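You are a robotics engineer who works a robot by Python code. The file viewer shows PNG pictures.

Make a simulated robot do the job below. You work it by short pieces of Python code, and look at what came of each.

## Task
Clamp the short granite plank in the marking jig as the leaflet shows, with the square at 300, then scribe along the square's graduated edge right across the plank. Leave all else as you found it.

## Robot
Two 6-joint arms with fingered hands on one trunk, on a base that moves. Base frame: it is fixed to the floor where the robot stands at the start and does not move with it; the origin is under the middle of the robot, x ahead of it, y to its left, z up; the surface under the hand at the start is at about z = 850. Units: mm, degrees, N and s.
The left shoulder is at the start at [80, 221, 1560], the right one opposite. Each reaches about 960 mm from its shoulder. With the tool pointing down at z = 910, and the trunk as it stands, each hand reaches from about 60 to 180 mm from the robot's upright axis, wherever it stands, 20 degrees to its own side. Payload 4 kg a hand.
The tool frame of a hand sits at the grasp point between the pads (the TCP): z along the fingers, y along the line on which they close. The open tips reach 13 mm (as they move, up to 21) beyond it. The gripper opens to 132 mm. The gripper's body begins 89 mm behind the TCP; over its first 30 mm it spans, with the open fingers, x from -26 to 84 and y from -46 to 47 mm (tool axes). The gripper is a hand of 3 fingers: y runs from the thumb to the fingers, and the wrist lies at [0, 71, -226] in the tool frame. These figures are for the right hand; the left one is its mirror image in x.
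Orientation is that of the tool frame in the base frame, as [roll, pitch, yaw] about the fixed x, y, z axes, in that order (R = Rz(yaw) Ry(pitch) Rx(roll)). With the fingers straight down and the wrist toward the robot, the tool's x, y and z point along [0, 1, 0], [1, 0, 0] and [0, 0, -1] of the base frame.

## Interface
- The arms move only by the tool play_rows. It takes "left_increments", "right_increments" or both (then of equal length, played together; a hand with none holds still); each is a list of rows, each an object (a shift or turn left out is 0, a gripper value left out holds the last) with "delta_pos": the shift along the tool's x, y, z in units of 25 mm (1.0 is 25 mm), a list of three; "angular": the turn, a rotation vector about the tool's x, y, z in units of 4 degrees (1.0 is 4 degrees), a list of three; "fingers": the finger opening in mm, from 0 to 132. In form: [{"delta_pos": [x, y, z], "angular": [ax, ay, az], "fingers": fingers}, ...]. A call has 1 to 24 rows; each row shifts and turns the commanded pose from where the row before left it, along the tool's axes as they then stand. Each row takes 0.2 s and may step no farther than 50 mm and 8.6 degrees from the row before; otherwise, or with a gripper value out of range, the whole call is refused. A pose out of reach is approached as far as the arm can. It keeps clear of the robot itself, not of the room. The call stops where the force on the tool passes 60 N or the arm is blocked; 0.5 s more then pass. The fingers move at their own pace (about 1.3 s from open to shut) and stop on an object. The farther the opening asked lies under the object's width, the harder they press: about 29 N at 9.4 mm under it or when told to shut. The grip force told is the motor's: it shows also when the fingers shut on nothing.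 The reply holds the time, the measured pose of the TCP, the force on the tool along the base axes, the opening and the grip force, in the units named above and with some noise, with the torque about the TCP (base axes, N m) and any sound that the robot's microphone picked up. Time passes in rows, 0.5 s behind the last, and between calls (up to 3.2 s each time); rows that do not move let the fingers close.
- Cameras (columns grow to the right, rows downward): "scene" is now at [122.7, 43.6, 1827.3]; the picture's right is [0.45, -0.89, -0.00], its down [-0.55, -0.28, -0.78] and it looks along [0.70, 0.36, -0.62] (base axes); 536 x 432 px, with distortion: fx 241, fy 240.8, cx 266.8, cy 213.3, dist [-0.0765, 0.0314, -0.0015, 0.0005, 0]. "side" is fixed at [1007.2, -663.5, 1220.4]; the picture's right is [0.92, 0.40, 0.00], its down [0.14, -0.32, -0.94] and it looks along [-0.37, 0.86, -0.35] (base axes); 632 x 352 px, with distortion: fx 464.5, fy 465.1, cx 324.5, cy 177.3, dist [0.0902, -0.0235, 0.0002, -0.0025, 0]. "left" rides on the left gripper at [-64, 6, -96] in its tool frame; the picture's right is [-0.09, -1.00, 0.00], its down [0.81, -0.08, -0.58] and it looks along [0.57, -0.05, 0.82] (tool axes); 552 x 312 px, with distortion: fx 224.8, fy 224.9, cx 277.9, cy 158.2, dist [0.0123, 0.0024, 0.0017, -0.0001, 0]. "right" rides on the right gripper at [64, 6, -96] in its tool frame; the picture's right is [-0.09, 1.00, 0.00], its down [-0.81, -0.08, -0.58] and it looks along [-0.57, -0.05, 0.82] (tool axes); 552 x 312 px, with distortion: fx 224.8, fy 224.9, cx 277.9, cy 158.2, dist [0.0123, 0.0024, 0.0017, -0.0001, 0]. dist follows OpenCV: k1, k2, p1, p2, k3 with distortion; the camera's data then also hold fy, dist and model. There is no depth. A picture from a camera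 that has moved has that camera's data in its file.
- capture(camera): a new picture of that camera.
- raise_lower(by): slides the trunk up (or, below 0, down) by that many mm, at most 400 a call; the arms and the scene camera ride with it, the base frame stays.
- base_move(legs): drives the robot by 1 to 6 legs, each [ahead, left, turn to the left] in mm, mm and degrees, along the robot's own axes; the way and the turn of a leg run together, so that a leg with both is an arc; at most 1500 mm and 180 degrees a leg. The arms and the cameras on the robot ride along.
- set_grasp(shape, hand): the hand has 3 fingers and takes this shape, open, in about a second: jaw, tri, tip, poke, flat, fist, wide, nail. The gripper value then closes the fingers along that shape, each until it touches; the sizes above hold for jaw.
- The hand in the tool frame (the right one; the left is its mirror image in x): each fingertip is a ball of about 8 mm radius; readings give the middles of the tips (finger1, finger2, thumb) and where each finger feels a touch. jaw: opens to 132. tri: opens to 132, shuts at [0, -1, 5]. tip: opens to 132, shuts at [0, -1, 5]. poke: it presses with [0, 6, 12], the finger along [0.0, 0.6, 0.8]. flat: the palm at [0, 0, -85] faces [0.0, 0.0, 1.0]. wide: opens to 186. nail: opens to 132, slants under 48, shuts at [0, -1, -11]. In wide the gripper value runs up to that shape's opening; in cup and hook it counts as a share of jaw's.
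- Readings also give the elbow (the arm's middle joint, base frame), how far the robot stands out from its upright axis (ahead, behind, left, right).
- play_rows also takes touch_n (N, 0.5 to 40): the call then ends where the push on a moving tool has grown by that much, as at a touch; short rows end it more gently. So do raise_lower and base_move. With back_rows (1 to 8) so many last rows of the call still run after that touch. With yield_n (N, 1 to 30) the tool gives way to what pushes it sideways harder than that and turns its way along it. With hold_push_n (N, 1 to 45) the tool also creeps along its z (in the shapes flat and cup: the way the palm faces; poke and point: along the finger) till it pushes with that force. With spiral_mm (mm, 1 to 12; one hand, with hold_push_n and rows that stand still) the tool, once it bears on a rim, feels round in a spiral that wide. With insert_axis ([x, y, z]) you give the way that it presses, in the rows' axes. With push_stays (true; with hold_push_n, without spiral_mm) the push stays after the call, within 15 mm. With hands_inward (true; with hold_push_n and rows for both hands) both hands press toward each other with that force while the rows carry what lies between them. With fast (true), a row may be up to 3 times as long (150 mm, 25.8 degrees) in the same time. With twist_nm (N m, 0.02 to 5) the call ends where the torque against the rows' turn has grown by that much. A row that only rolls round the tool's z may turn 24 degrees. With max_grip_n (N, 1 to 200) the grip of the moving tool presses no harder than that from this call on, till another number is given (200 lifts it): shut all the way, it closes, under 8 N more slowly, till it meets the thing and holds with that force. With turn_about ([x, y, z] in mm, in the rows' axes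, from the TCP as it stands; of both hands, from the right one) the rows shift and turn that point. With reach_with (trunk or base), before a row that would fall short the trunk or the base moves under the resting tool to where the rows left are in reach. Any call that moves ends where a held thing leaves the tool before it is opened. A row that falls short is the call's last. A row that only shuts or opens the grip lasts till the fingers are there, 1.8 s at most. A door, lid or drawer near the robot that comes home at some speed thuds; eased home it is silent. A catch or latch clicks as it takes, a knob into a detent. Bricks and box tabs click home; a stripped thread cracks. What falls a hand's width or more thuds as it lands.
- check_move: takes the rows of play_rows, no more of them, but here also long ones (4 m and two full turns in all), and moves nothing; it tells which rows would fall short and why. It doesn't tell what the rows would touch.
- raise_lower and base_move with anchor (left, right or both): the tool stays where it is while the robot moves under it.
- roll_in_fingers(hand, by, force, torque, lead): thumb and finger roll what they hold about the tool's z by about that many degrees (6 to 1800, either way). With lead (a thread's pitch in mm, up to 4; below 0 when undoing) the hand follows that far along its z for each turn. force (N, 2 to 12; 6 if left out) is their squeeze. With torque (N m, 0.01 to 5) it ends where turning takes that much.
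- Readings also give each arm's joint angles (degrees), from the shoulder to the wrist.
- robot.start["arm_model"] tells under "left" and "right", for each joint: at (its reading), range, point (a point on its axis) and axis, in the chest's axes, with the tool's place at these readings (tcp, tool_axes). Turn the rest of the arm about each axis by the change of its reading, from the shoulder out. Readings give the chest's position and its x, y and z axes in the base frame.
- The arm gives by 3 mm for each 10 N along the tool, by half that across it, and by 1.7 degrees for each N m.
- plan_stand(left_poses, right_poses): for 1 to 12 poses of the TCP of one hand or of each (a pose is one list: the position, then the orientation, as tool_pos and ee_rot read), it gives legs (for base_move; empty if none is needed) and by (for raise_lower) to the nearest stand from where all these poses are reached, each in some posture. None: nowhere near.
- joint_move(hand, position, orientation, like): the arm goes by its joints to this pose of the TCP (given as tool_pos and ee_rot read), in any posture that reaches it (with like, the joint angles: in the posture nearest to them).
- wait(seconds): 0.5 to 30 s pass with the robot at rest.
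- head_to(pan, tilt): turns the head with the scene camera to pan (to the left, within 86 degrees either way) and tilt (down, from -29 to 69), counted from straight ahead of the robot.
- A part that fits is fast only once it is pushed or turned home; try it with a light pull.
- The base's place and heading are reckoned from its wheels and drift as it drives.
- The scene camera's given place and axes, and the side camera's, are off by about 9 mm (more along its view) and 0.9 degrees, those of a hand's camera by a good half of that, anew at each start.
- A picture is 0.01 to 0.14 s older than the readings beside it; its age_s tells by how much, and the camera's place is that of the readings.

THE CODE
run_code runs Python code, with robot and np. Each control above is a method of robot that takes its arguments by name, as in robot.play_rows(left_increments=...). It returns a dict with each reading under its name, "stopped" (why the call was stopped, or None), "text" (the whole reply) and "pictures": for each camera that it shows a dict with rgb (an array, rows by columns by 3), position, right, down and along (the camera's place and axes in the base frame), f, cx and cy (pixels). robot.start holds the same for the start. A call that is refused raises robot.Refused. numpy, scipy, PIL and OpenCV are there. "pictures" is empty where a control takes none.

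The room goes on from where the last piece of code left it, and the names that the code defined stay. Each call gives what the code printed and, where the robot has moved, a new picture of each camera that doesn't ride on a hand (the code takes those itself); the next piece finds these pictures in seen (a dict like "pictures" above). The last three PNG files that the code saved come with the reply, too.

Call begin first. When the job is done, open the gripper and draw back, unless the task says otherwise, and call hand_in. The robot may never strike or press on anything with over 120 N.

Request:
begin()

```text
The code runs in /workdir/runs/start0.
time_s: 0.0
left_tool_pos: [727.6, 220.2, 1028.4]
left_ee_rot: [151.3, -0.1, 90.0]
left_force: [0.3, 0.6, 0.2]
left_torque: [0.01, 0.01, -0.01]
left_grip_width: 131.7
left_grip_force: 0.2
left_shape: jaw
left_fingertips: [[-12.5, 73.6, 4.8], [11.9, 73.7, 4.9], [0.2, -74.5, 3.8]]
left_joint angles: [0.0, 36.7, 0.0, 56.7, 0.0, -104.5, 0.0]
left_elbow: [336.0, 218.3, 1281.4]
right_tool_pos: [632.2, -246.5, 980.0]
right_ee_rot: [-179.9, 0.0, 90.0]
right_force: [-0.5, 0.1, -0.6]
right_torque: [-0.01, 0.03, -0.04]
right_grip_width: 131.7
right_grip_force: 0.1
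right_shape: jaw
right_fingertips: [[12.0, 74.0, 4.6], [-12.6, 74.1, 5.4], [-0.4, -74.9, 3.7]]
right_joint angles: [2.3, 45.9, 0.0, 30.3, -1.7, -116.1, -2.5]
right_elbow: [375.0, -229.7, 1326.5]
trunk travel left (down, up): [-812.0, 28.0]
robot x, y, heading: [-2.2, -3.6, -0.1]
stands out: [807.0, 290.0, 292.0, 295.0]
chest position: [5.7, -0.3, 1560.1]
chest axes: [[1.0, 0.0, -0.0038], [0.0, 1.0, 0.0001], [0.0038, -0.0001, 1.0]]
head pan, tilt: [27.0, 38.1]
at 0 s; pictures: scene, side
```

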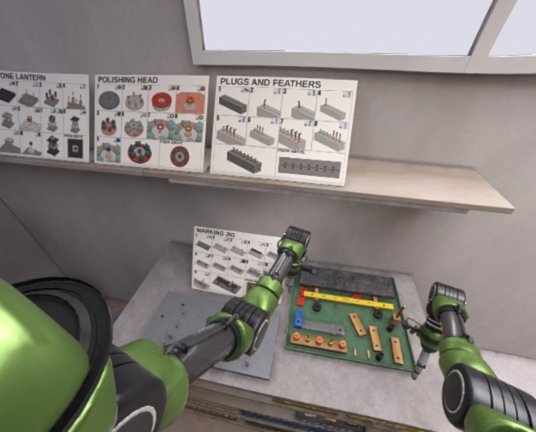

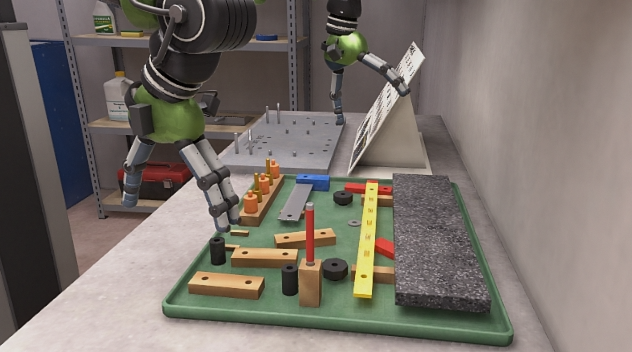

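```python
from PIL import Image
import cv2, json
print(robot.start.keys())
print(robot.start['arm_model'])
def save(p,name,s=2):
    im=Image.fromarray(p['rgb']); im=im.resize((im.width*s,im.height*s),Image.LANCZOS); im.save(name)
for c in ['left','right']:
    r=robot.capture(camera=c)
    p=r['pictures'][c]
    print({k:v for k,v in p.items() if k!='rgb'})
    save(p,c+'.png')
save(robot.start['pictures']['scene'],'scene.png',3)
print({k:v for k,v in robot.start['pictures']['scene'].items() if k!='rgb'})
print(r.keys())
```

```text
dict_keys(['stopped', 'text', 'time_s', 'left_tool_pos', 'left_ee_rot', 'left_force', 'left_torque', 'left_grip_width', 'left_grip_force', 'left_shape', 'left_fingertips', 'left_joint angles', 'left_elbow', 'right_tool_pos', 'right_ee_rot', 'right_force', 'right_torque', 'right_grip_width', 'right_grip_force', 'right_shape', 'right_fingertips', 'right_joint angles', 'right_elbow', 'trunk travel left (down, up)', 'robot x, y, heading', 'stands out', 'chest position', 'chest axes', 'head pan, tilt', 'pictures', 'arm_model'])
{'left': {'at': [0.0, 36.65, 0.0, 56.68, 0.0, -104.54, -0.01], 'range': [[-107.0, 107.0], [-66.0, 124.0], [0.0, 0.0], [2.0, 147.0], [-164.0, 164.0], [-115.0, 115.0], [-172.0, 172.0]], 'point': [[73.7, 220.9, 104.0], [74.1, 220.9, 0.4], [141.6, 220.9, -89.6], [329.5, 220.9, -276.8], [441.1, 220.9, -307.9], [673.2, 220.9, -293.5], [659.8, 220.9, -362.2]], 'axis': [[-0.0038, 0.0001, 1.0], [0.0, -1.0, 0.0001], [0.0, 0.0, 0.0], [0.0, -1.0, 0.0001], [-0.9981, 0.0, -0.062], [0.0, -1.0, 0.0], [0.1906, 0.0, 0.9817]], 'slides': [False, False, False, False, False, False, False], 'tcp': [720.8, 220.9, -525.1], 'tool_axes': [[0.0001, 1.0, 0.0], [0.8745, -0.0001, 0.485], [0.485, 0.0, -0.8745]]}, 'right': {'at': [2.34, 45.94, 0.0, 30.29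, -1.67, -116.07, -2.52], 'range': [[-107.0, 107.0], [-66.0, 124.0], [0.0, 0.0], [2.0, 147.0], [-164.0, 164.0], [-115.0, 115.0], [-172.0, 172.0]], 'point': [[73.7, -220.7, 104.0], [74.1, -220.8, 0.4], [155.2, -224.0, -77.5], [370.6, -232.8, -231.9], [468.1, -236.8, -294.5], [694.0, -246.0, -348.9], [649.3, -246.0, -402.8]], 'axis': [[0.0038, -0.0001, -1.0], [-0.0407, -0.9992, -0.0001], [0.0, 0.0, 0.0], [-0.0407, -0.9992, -0.0001], [0.9714, -0.0396, -0.2343], [-0.0339, -0.999, 0.0282], [-0.6381, 0.0, -0.7699]], 'slides': [False, False, False, False, False, False, False], 'tcp': [624.6, -246.0, -575.0], 'tool_axes': [[0.0, 1.0, -0.0001], [1.0, 0.0, 0.0061], [0.0061, -0.0001, -1.0]]}}
{'position': array([ 688.8,  155.9, 1115.5]), 'right': array([-0.8734, -0.0935, -0.4779]), 'down': array([-0.3433,  0.8142,  0.4681]), 'along': array([ 0.3454,  0.573 , -0.7432]), 'f': 224.8, 'cx': 277.9, 'cy': 158.2, 'fy': 224.9, 'dist': array([ 0.0123,  0.0024,  0.0017, -0.0001,  0.    ]), 'model': 'radial', 'age_s': 0.028}
{'position': array([ 637.7, -182.5, 1076. ]), 'right': array([ 0.9956, -0.0938, -0.0027]), 'down': array([-0.0753, -0.8152,  0.5744]), 'along': array([-0.0561, -0.5716, -0.8186]), 'f': 224.8, 'cx': 277.9, 'cy': 158.2, 'fy': 224.9, 'dist': array([ 0.0123,  0.0024,  0.0017, -0.0001,  0.    ]), 'model': 'radial', 'age_s': 0.019}
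{'position': array([ 122.7,   43.6, 1827.3]), 'right': array([ 0.4543, -0.8908, -0.0018]), 'down': array([-0.5531, -0.2805, -0.7845]), 'along': array([ 0.6984,  0.3574, -0.6201]), 'f': 241.0, 'cx': 266.8, 'cy': 213.3, 'fy': 240.8, 'dist': array([-0.0765,  0.0314, -0.0015,  0.0005,  0.    ]), 'model': 'radial', 'age_s': 0.017}
dict_keys(['stopped', 'text', 'taken', 'pictures'])
at 0 s; pictures: left.png, right.png, scene.png
```

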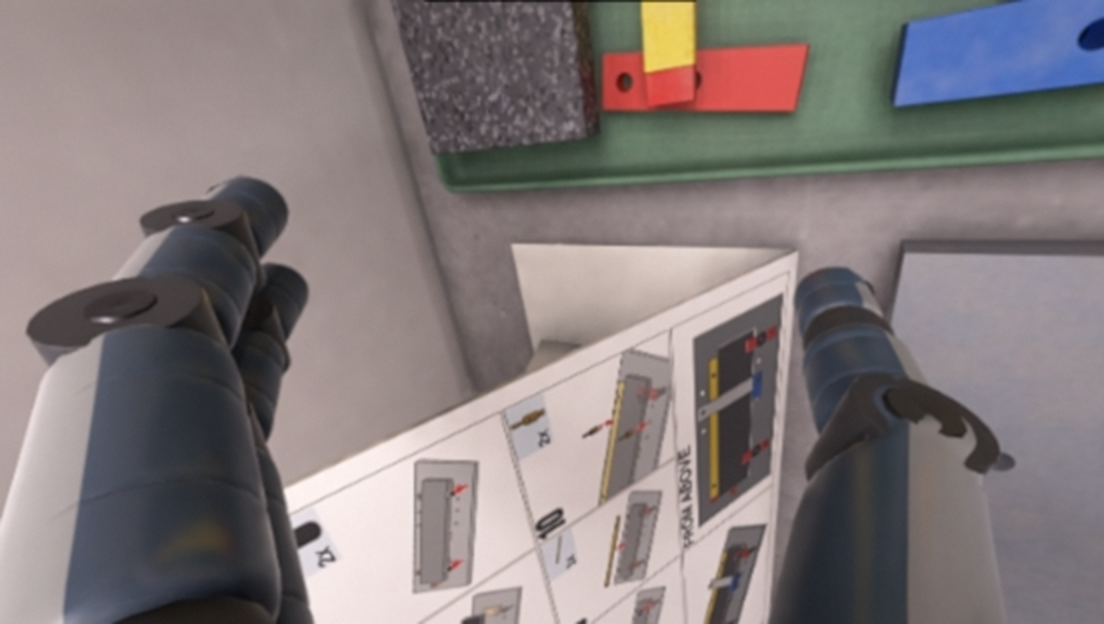

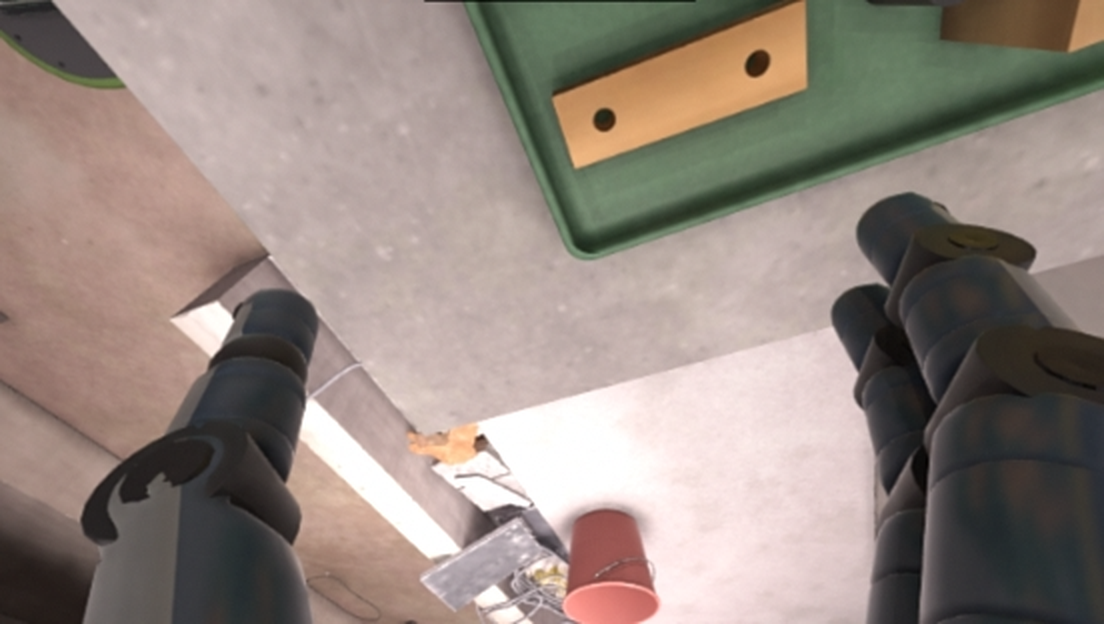

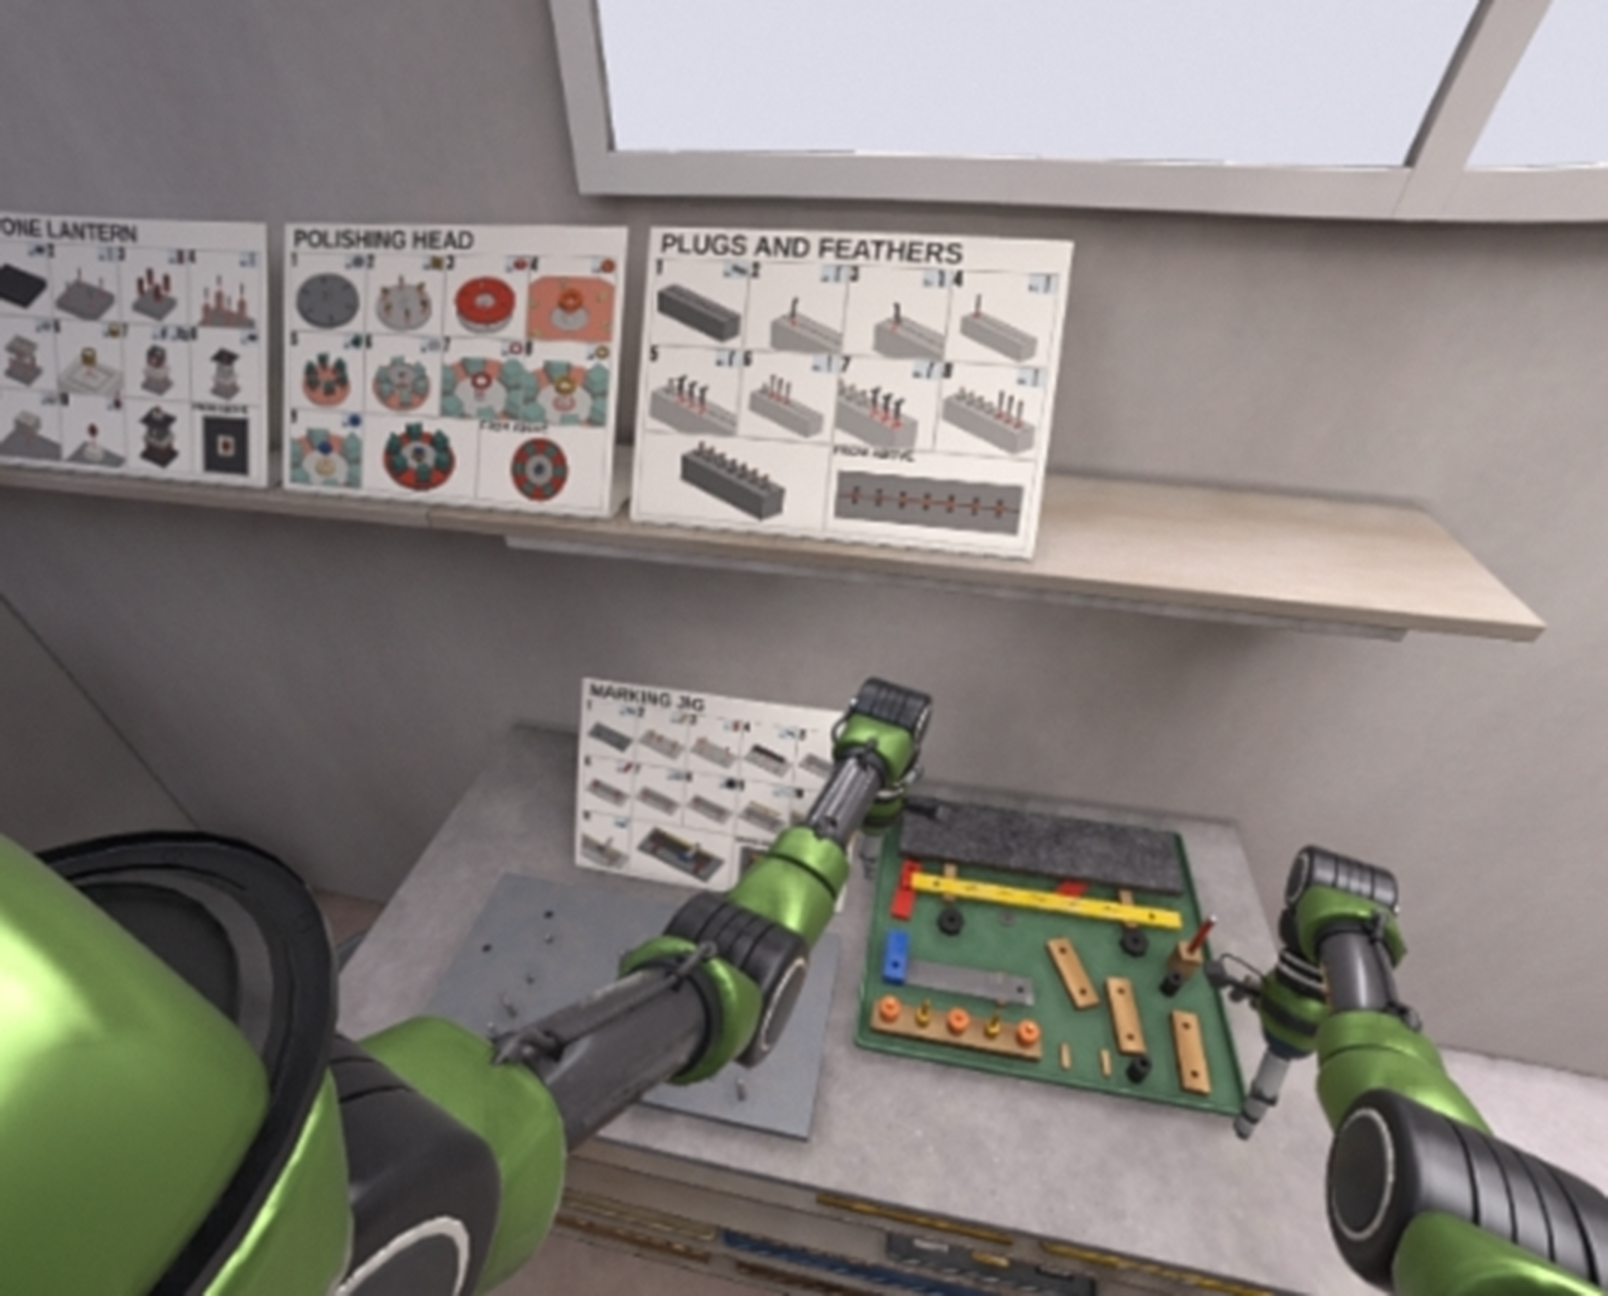

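```python
from scipy.spatial.transform import Rotation as Rot
import time
S={'r':robot.start}
def upd(r):
    if 'left_tool_pos' in r: S['r']=r
    return r
def pose(h):
    r=S['r']; return np.array(r[h+'_tool_pos'],float), Rot.from_euler('xyz',r[h+'_ee_rot'],degrees=True).as_matrix()
def eul(R): return [float(x) for x in Rot.from_matrix(R).as_euler('xyz',degrees=True)]
def Kd(p):
    K=np.array([[p['f'],0,p['cx']],[0,p.get('fy',p['f']),p['cy']],[0,0,1.]]); return K,np.array(p.get('dist',np.zeros(5)),float)
def camR(p):
    M=np.array([p['right'],p['down'],p['along']],float).T
    u,s,vt=np.linalg.svd(M); return u@vt
def ray(p,u,v):
    K,d=Kd(p); xy=cv2.undistortPoints(np.array([[[u,v]]],float),K,d)[0,0]
    w=camR(p)@np.array([xy[0],xy[1],1.]); return np.array(p['position'],float),w/np.linalg.norm(w)
def bp(p,u,v,z):
    o,w=ray(p,u,v); return o+w*(z-o[2])/w[2]
def proj(p,X):
    K,d=Kd(p); X=np.atleast_2d(np.array(X,float)); Xc=(X-np.array(p['position']))@camR(p)
    x=Xc[:,0]/Xc[:,2]; y=Xc[:,1]/Xc[:,2]; r2=x*x+y*y
    f=1+d[0]*r2+d[1]*r2*r2+d[4]*r2**3
    xd=x*f+2*d[2]*x*y+d[3]*(r2+2*x*x); yd=y*f+d[2]*(r2+2*y*y)+2*d[3]*x*y
    return np.stack([K[0,0]*xd+K[0,2],K[1,1]*yd+K[1,2]],1)
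def tri(obs):
    A=np.zeros((3,3));b=np.zeros(3);rs=[]
    for p,u,v in obs:
        o,w=ray(p,u,v); M=np.eye(3)-np.outer(w,w); A+=M;b+=M@o; rs.append((o,M))
    X=np.linalg.solve(A,b); return X,[float(np.linalg.norm(M@(X-o))) for o,M in rs]
np.set_printoptions(precision=1,suppress=True,linewidth=150)
sc=robot.start['pictures']['scene']
for n,(u,v) in dict(plateBL=(507,875),plateFR=(808,1137),plateBR=(840,935),leafBL=(575,865),leafBR=(840,910),trayFL=(857,1045),trayFR=(1247,1117),trayBR=(1180,832),tabBL=(512,727),tabBR=(1235,822),tabF1=(590,1143),tabF2=(1200,1262)).items():
    print(n,bp(sc,u/3,v/3,850))
sd=robot.start['pictures']['side']
print(tri([(sc,584/3,678/3),(sd,413,42)]))
print(robot.start['text'])
```

```text
plateBL [484.7 746.6 850. ]
plateFR [379.1 166.4 850. ]
plateBR [633.8 241.9 850. ]
leafBL [549.7 663.6 850. ]
leafBR [670.6 258.8 850. ]
trayFL [502.8 157.5 850. ]
trayFR [ 633.5 -302.6  850. ]
trayBR [1049.  -188.3  850. ]
tabBL [733.1 977.  850. ]
tabBR [1112.  -271.9  850. ]
tabF1 [254.3 392.2 850. ]
tabF2 [ 460.3 -260.   850. ]
(array([ 692. ,  697.2, 1120.8]), [0.910034273850689, 0.9100342738509208])
time_s: 0.0
left_tool_pos: [727.6, 220.2, 1028.4]
left_ee_rot: [151.3, -0.1, 90.0]
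left_force: [0.3, 0.6, 0.2]
left_torque: [0.01, 0.01, -0.01]
left_grip_width: 131.7
left_grip_force: 0.2
left_shape: jaw
left_fingertips: [[-12.5, 73.6, 4.8], [11.9, 73.7, 4.9], [0.2, -74.5, 3.8]]
left_joint angles: [0.0, 36.7, 0.0, 56.7, 0.0, -104.5, 0.0]
left_elbow: [336.0, 218.3, 1281.4]
right_tool_pos: [632.2, -246.5, 980.0]
right_ee_rot: [-179.9, 0.0, 90.0]
right_force: [-0.5, 0.1, -0.6]
right_torque: [-0.01, 0.03, -0.04]
right_grip_width: 131.7
right_grip_force: 0.1
right_shape: jaw
right_fingertips: [[12.0, 74.0, 4.6], [-12.6, 74.1, 5.4], [-0.4, -74.9, 3.7]]
right_joint angles: [2.3, 45.9, 0.0, 30.3, -1.7, -116.1, -2.5]
right_elbow: [375.0, -229.7, 1326.5]
trunk travel left (down, up): [-812.0, 28.0]
robot x, y, heading: [-2.2, -3.6, -0.1]
stands out: [807.0, 290.0, 292.0, 295.0]
chest position: [5.7, -0.3, 1560.1]
chest axes: [[1.0, 0.0, -0.0038], [0.0, 1.0, 0.0001], [0.0038, -0.0001, 1.0]]
head pan, tilt: [27.0, 38.1]
at 0 s; pictures: none, as the robot has not moved
```

```python
from scipy.optimize import least_squares
AM=robot.start['arm_model']
def fk_chest(h,q):
    m=AM[h]; R=np.eye(3); t=np.zeros(3); pts=[]
    for i in range(7):
        a=np.array(m['axis'][i]); p=np.array(m['point'][i])
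        pts.append(R@p+t)
        if np.linalg.norm(a)<.5: continue
        Ri=Rot.from_rotvec(a/np.linalg.norm(a)*np.radians(q[i]-m['at'][i])).as_matrix()
        t=R@(p-Ri@p)+t; R=R@Ri
    return R@np.array(m['tcp'])+t, R@np.array(m['tool_axes']).T, pts
def chest():
    r=S['r']; return np.array(r['chest position']),np.array(r['chest axes']).T
def fk(h,q,ch=None):
    c,C=ch or chest(); p,R,pts=fk_chest(h,q); return C@p+c,C@R,[C@x+c for x in pts]
IDX=[0,1,3,4,5,6]
def ik(h,p,R,q0=None,ch=None):
    q0=np.array(S['r'][h+'_joint angles'] if q0 is None else q0,float)
    rg=np.array(AM[h]['range'])[IDX]
    def f(x):
        q=np.zeros(7); q[IDX]=x; pp,RR,_=fk(h,q,ch)
        return np.r_[pp-p,200*Rot.from_matrix(RR@R.T).as_rotvec()]
    s=least_squares(f,np.clip(q0[IDX],rg[:,0]+.1,rg[:,1]-.1),bounds=(rg[:,0],rg[:,1]),max_nfev=60)
    q=np.zeros(7); q[IDX]=s.x; return q,float(np.linalg.norm(s.fun))
for h in ['left','right']:
    print(fk(h,S['r'][h+'_joint angles'])[0],pose(h)[0])
def rows_to(p0,R0,p1,R1,step=30,astep=6,fingers=None,n=None):
    d=np.array(p1,float)-p0; rv=Rot.from_matrix(R0.T@R1).as_rotvec()
    n=n or max(1,int(np.ceil(max(np.linalg.norm(d)/step,np.degrees(np.linalg.norm(rv))/astep))))
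    rows=[];R=R0.copy()
    for i in range(n):
        row={'delta_pos':[float(x) for x in R.T@d/n/25],'angular':[float(x) for x in np.degrees(rv)/n/4]}
        if fingers is not None: row['fingers']=float(fingers)
        rows.append(row); R=R@Rot.from_rotvec(rv/n).as_matrix()
    return rows
def st(h,r=None):
    r=r or S['r']
    return f"{h} pos {r[h+'_tool_pos']} rot {r[h+'_ee_rot']} F {r[h+'_force']} T {r[h+'_torque']} w {r[h+'_grip_width']} gf {r[h+'_grip_force']} q {r[h+'_joint angles']} stop {r['stopped']}"
def play(h,rows,**kw):
    for i in range(0,len(rows),24):
        r=upd(robot.play_rows(**{h+'_increments':rows[i:i+24]},**kw))
        if r['stopped']: break
    return r
def move(h,p,R=None,step=30,astep=6,fingers=None,v=True,**kw):
    p0,R0=pose(h); R=R0 if R is None else R
    r=play(h,rows_to(p0,R0,p,R,step,astep,fingers),**kw)
    if v: print(st(h))
    return r
def chk(h,p,R):
    p0,R0=pose(h); r=robot.check_move(**{h+'_increments':rows_to(p0,R0,p,R,n=8)}); return r['text']
def nrm(v): v=np.array(v,float); return v/np.linalg.norm(v)
CAMT={'left':(np.array([-64,6,-96.]),camR(dict(right=[-0.09,-1,0],down=[.81,-.08,-.58],along=[.57,-.05,.82]))),
      'right':(np.array([64,6,-96.]),camR(dict(right=[-0.09,1,0],down=[-.81,-.08,-.58],along=[-.57,-.05,.82])))}
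def tool_for_cam(h,c,along,right):
    a=nrm(along); r=nrm(np.array(right)-a*(a@np.array(right))); d=np.cross(a,r)
    Rc=np.array([r,d,a]).T; R=Rc@CAMT[h][1].T; return np.array(c)-R@CAMT[h][0],R
def cap(c):
    return robot.capture(camera=c)['pictures'][c]
LC=np.array([681,478,985.]); Ld=nrm([.284,-.959,0]); Lu=nrm([.461,.107,.88]); Ln=np.cross(Ld,Lu)
print(Ln)
for sgn in [1,-1]:
  for dist in [250,170]:
    p,R=tool_for_cam('left',LC+Ln*dist,-Ln,sgn*Ld)
    print(sgn,dist,p,eul(R),ik('left',p,R)); print(chk('left',p,R))
```

```text
[ 725.2  220.7 1033. ] [ 727.6  220.2 1028.4]
[ 627.7 -246.   982.4] [ 632.2 -246.5  980. ]
[-0.8 -0.3  0.5]
1 250 [ 568.8  444.4 1051. ] [37.1298731568246, 81.25511214325941, 53.80159568155384] (array([ 42. ,  -0.7,   0. ,  70.3, 101. , -67.8, -31.5]), 3.3420803634254863e-12)
every row is in reach
left fingertips at the last pose, as now bent (base frame): [[550.0, 516.0, 1071.0], [553.0, 518.0, 1048.0], [594.0, 375.0, 1046.0]]
1 170 [ 636.4  464.4 1013.2] [37.1298731568246, 81.25511214325941, 53.80159568155384] (array([ 37.7,  15.9,   0. ,  41.2, 108.4, -67.3, -45.7]), 1.4071528120580282e-13)
every row is in reach
left fingertips at the last pose, as now bent (base frame): [[618.0, 535.0, 1034.0], [620.0, 538.0, 1010.0], [662.0, 395.0, 1008.0]]
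-1 250 [ 566.1  444.3 1046.1] [-177.2148454691057, -26.4463233018004, 10.58931453852578] (array([ 17.2,   6.9,   0. ,  98.1, -40.7, -77.4, -87.1]), 2.528503380072603e-13)
every row is in reach
left fingertips at the last pose, as now bent (base frame): [[572.0, 371.0, 1034.0], [593.0, 375.0, 1045.0], [552.0, 519.0, 1047.0]]
-1 170 [ 633.7  464.3 1008.3] [-177.2148454691057, -26.4463233018004, 10.58931453852578] (array([ 17.1,  17.6,   0. ,  77.5, -42.7, -70. , -80.1]), 3.7036730146562775e-13)
every row is in reach
left fingertips at the last pose, as now bent (base frame): [[640.0, 391.0, 996.0], [661.0, 395.0, 1007.0], [620.0, 539.0, 1009.0]]
at 0 s; pictures: scene, side
```

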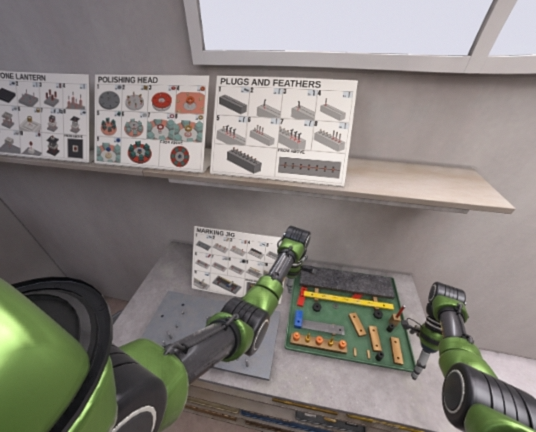

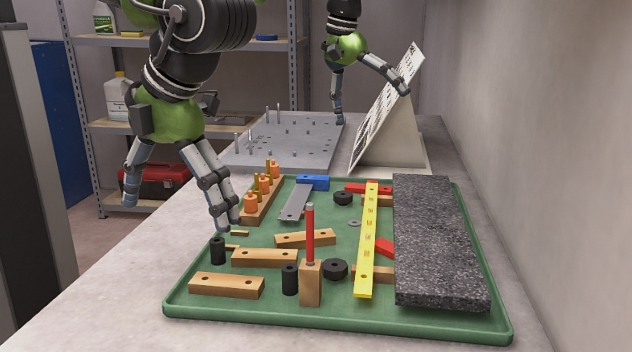

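```python
move('left',[520,190,1060])
p,R=tool_for_cam('left',LC+Ln*250,-Ln,-Ld)
move('left',[500,330,1060],R)
move('left',p,R)
L=[cap('left')]
Image.fromarray(L[0]['rgb']).rotate(180).resize((552*3,312*3),Image.LANCZOS).save('a.png')
```

```text
left pos [644.4, 207.4, 1040.7] rot [151.2, -0.1, 90.0] F [-0.3, -0.9, -0.1] T [0.0, 0.03, 0.02] w 131.7 gf 0.0 q [-1.4, 21.6, 0.0, 83.0, 0.3, -115.7, 1.5] stop None
left pos [643.5, 209.2, 1041.4] rot [151.0, -0.3, 90.0] F [-0.3, -0.4, 0.3] T [0.01, -0.03, 0.03] w 131.7 gf 0.1 q [-1.4, 21.1, 0.0, 83.7, 0.1, -115.6, 1.4] stop None
left pos [641.1, 218.3, 1038.6] rot [151.0, -1.5, 87.2] F [0.5, 0.1, -0.1] T [0.01, 0.0, 0.0] w 131.7 gf 0.1 q [-0.9, 20.8, 0.0, 83.9, -2.1, -115.5, -2.4] stop None
at 3 s; pictures: scene, side, a.png
```

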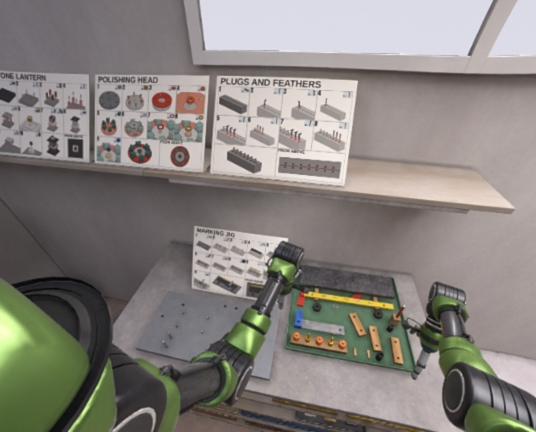

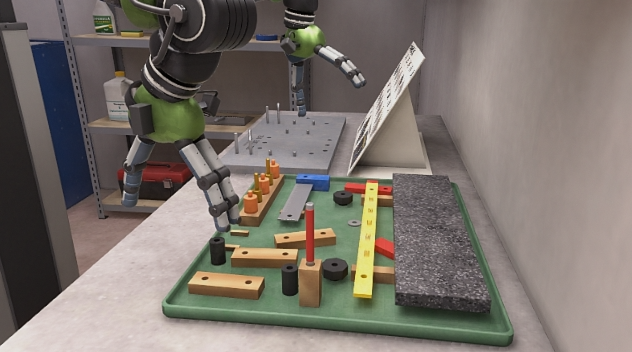

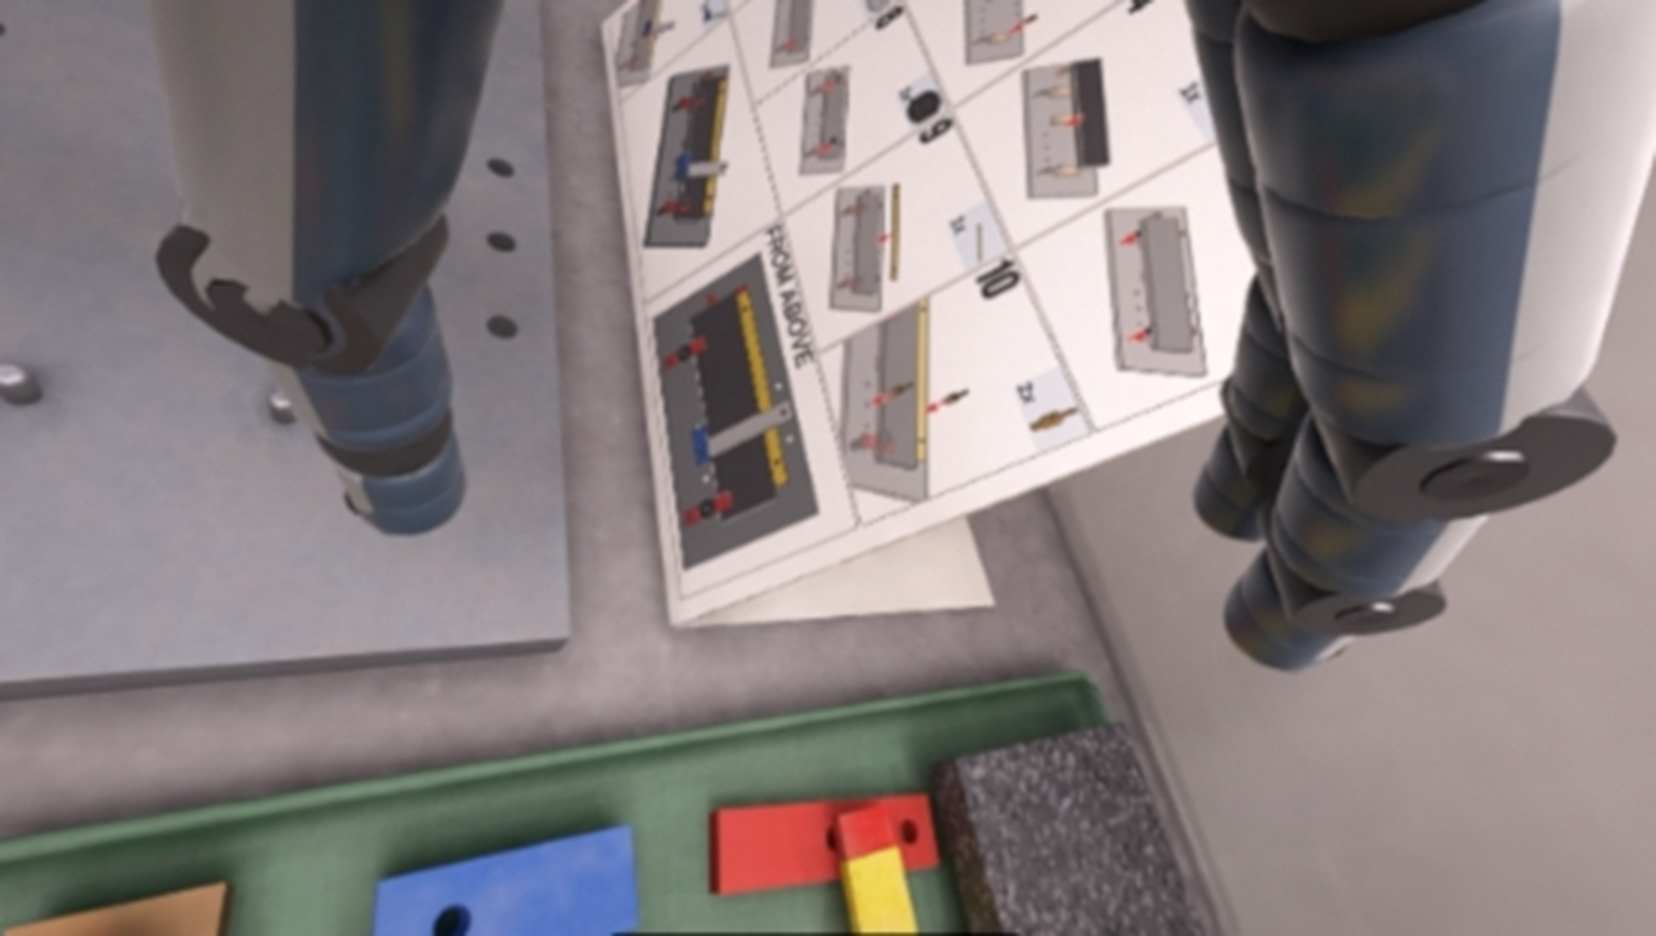

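```python
print(S['r']['text'])
def jpath(h,p,R,q1=None,v=True):
    q0=np.array(S['r'][h+'_joint angles'])
    q1,e=ik(h,np.array(p,float),R,q1)
    if e>1: print('IK fail',e,q1); return None
    P0,R0=pose(h); f0=fk(h,q0)
    n=2
    while True:
        W=[fk(h,q0+(q1-q0)*i/n)[:2] for i in range(n+1)]
        W=[(w[0]+(P0-f0[0])*(1-i/n),Rot.from_rotvec(Rot.from_matrix(R0@f0[1].T).as_rotvec()*(1-i/n)).as_matrix()@w[1]) for i,w in enumerate(W)]
        if max(np.linalg.norm(W[i+1][0]-W[i][0]) for i in range(n))<38 and max(np.degrees(Rot.from_matrix(W[i][1].T@W[i+1][1]).magnitude()) for i in range(n))<7: break
        n+=1
    if v:
        print('q1',q1)
        for w in W[::max(1,n//6)]+[W[-1]]: print(w[0],np.array(eul(w[1])))
    return W
def wrows(W):
    rows=[]
    for a,b in zip(W[:-1],W[1:]): rows+=rows_to(a[0],a[1],b[0],b[1],n=1)
    return rows
W=jpath('left',p,R)
for w in W: print((w[0]-LC)@Ln,(w[0]+w[1]@[0,82,10]-LC)@Ln,(w[0]+w[1]@[0,-84,10]-LC)@Ln,(w[0]+w[1]@[0,82,10]-LC)@Ld)
```

```text
time_s: 3.0
left_tool_pos: [641.1, 218.3, 1038.6]
left_ee_rot: [151.0, -1.5, 87.2]
left_force: [0.5, 0.1, -0.1]
left_torque: [0.01, 0.0, 0.0]
left_grip_width: 131.7
left_grip_force: 0.1
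left_shape: jaw
left_fingertips: [[-12.5, 73.6, 4.8], [11.9, 73.7, 4.9], [0.2, -74.5, 3.8]]
left_joint angles: [-0.9, 20.8, 0.0, 83.9, -2.1, -115.5, -2.4]
left_elbow: [251.1, 218.0, 1223.8]
left hand out of reach, approached as far as the arm can: row 1 (row 1: joint 5 at its end (1 is at the shoulder); short by 10.0 mm and 3.0 degrees)
right_tool_pos: [632.1, -246.3, 980.5]
right_ee_rot: [-179.8, 0.0, 90.0]
right_force: [0.7, 0.3, 0.5]
right_torque: [0.03, 0.0, 0.06]
right_grip_width: 131.7
right_grip_force: 0.0
right_shape: jaw
right_fingertips: [[12.0, 74.0, 4.6], [-12.6, 74.1, 5.4], [-0.4, -74.9, 3.7]]
right_joint angles: [2.3, 46.2, 0.0, 29.9, -1.7, -116.0, -2.5]
right_elbow: [374.7, -231.3, 1327.1]
left joints allow a turn about the tool's z of: [170.0, -180.0]
trunk travel left (down, up): [-812.0, 28.0]
robot x, y, heading: [-2.2, -3.6, -0.1]
stands out: [759.0, 290.0, 294.0, 295.0]
chest position: [5.2, 0.5, 1559.1]
chest axes: [[1.0, 0.0, -0.0034], [0.0, 1.0, -0.0001], [0.0034, 0.0001, 1.0]]
head pan, tilt: [27.0, 38.1]
q1 [ 17.1   7.    0.   98.2 -40.8 -77.6 -87.1]
[ 641.1  218.3 1038.6] [151.   -1.5  87.2]
[ 647.6  247.2 1038.8] [147.   -5.8  79. ]
[ 648.1  277.1 1039.7] [145.3 -11.5  70.4]
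[ 642.7  307.9 1040.5] [146.7 -17.9  61. ]
[ 631.4  339.7 1041. ] [151.4 -23.8  50.2]
[ 614.7  373.  1041.5] [159.7 -28.   37.7]
[ 592.8  407.9 1042.8] [170.7 -29.2  24. ]
[ 566.1  444.3 1046.1] [-177.2  -26.4   10.6]
[ 566.1  444.3 1046.1] [-177.2  -26.4   10.6]
123.98214966080725 75.22858637409293 157.2634683393571 263.7485065778282
117.00576056049583 72.89294875275506 145.17074744228296 256.71276822816435
111.34394379693094 71.92414686777602 134.42500764249436 249.20932042262203
106.96885242603575 72.19318429608575 125.09268191238397 241.1836026397679
103.84097841430635 73.56244489714742 117.22465847814891 232.54830186955243
101.91502004099192 75.89680880860963 110.85767110718788 223.18569364116365
101.14560400114961 79.07434410136591 106.01579714892434 212.95249956657324
101.49250979597197 82.99594459034334 102.7119434792128 201.68708410573356
102.92507168649674 87.59333539651834 100.94920833223331 189.2186771598252
105.42547875270301 92.83495006989855 100.72202108243727 175.37818681546187
108.99075425193794 98.72929251726971 102.01698160265249 160.01006464975592
113.63326851965505 105.32552832504311 104.81334482702349 142.98461005397414
119.3797214576333 112.71119686169898 109.08312330854623 124.21005437720379
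126.26861708844861 121.00709047710745 114.79080942859643 103.64375318002162
134.34633932266348 130.3595023918625 121.89274793884489 81.3018367275369
at 3 s; pictures: none, as the robot has not moved
```

```python
def play(h,rows,**kw):
    for i in range(0,len(rows),24):
        r=upd(robot.play_rows(**{h+'_increments':rows[i:i+24]},**kw))
        short=[l for l in r['text'].split('\n') if 'out of reach' in l or 'sound' in l.lower() or 'heard' in l.lower()]
        if short: print('!!',short)
        if r['stopped'] or any('out of reach' in l for l in short): break
    return r
play('left',wrows(W)); print(st('left'))
L=[cap('left')]
Image.fromarray(L[0]['rgb']).rotate(180).resize((552*3,312*3),Image.LANCZOS).save('a.png')
```

```text
left pos [563.9, 442.9, 1047.9] rot [-176.9, -26.3, 10.7] F [0.7, -0.2, -0.7] T [-0.03, 0.02, 0.0] w 131.7 gf 0.0 q [16.9, 6.1, 0.0, 99.6, -41.1, -78.1, -87.2] stop None
at 7 s; pictures: scene, side, a.png
```

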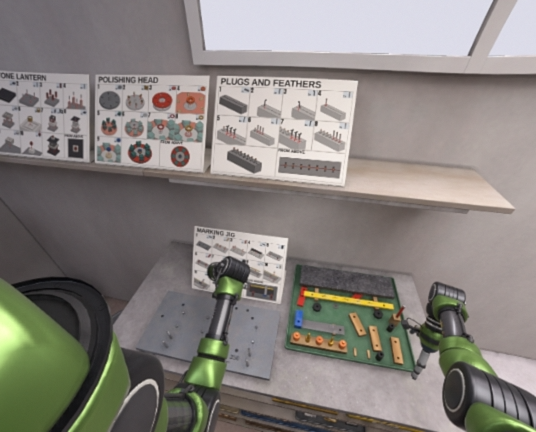

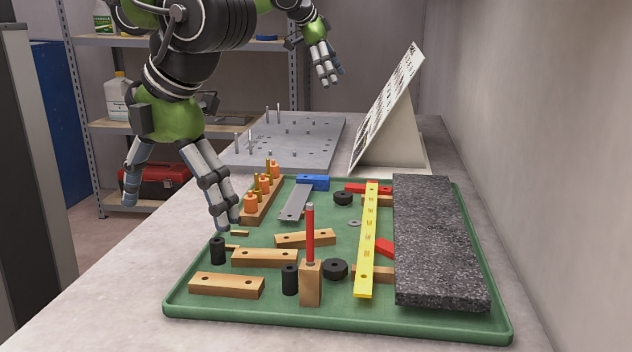

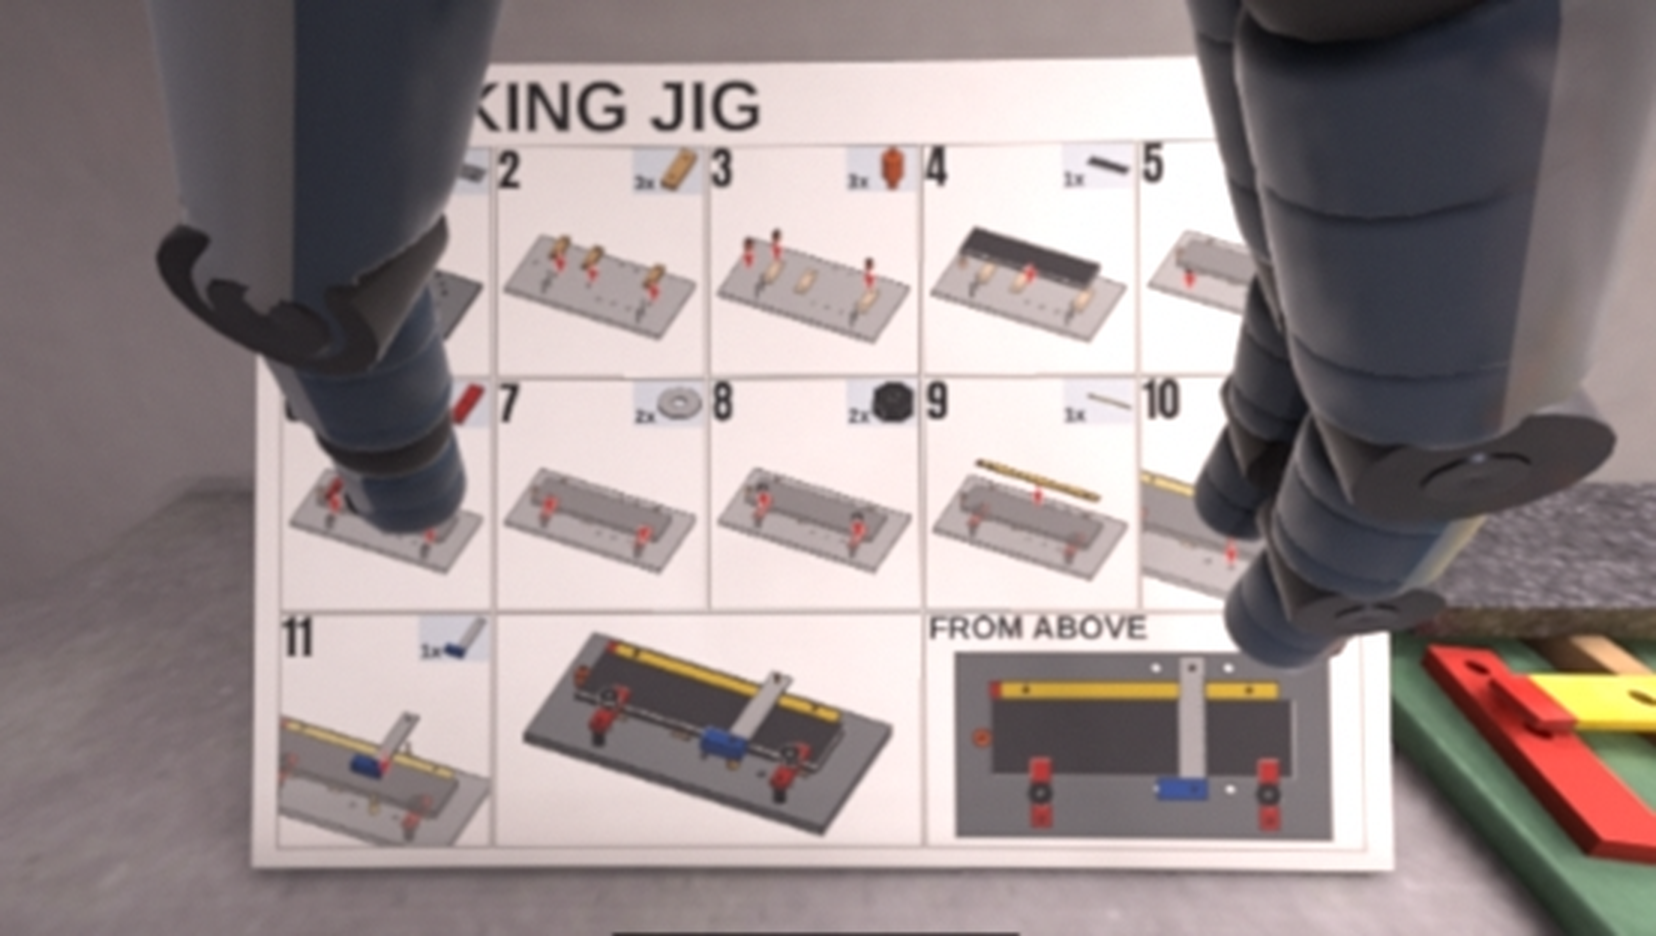

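```python
def goto(h,p,R=None,q=None,v=False,**kw):
    R=pose(h)[1] if R is None else R
    W=jpath(h,p,R,q,v=v)
    if W is None: return None
    r=play(h,wrows(W),**kw); return r
def rot180(p,name,s=3): Image.fromarray(p['rgb']).rotate(180).resize((552*s,312*s),Image.LANCZOS).save(name)
for i,dx in enumerate([-110,110]):
    p,R=tool_for_cam('left',LC+Ln*210+Ld*dx,-Ln,-Ld)
    goto('left',p,R); print(st('left'))
    L.append(cap('left')); rot180(L[-1],f'a{i}.png')
```

```text
left pos [569.3, 559.3, 1026.7] rot [-177.4, -26.3, 10.2] F [-0.2, 0.7, -0.8] T [0.01, -0.01, -0.03] w 131.7 gf 0.0 q [30.9, 13.7, 0.0, 86.6, -34.7, -65.2, -95.4] stop None
left pos [632.5, 347.9, 1027.2] rot [-176.9, -26.7, 10.8] F [0.1, -0.8, 0.1] T [-0.02, -0.02, 0.0] w 131.7 gf 0.0 q [3.5, 13.5, 0.0, 86.7, -46.4, -83.2, -73.2] stop None
at 10 s; pictures: scene, side, a0.png, a1.png
```

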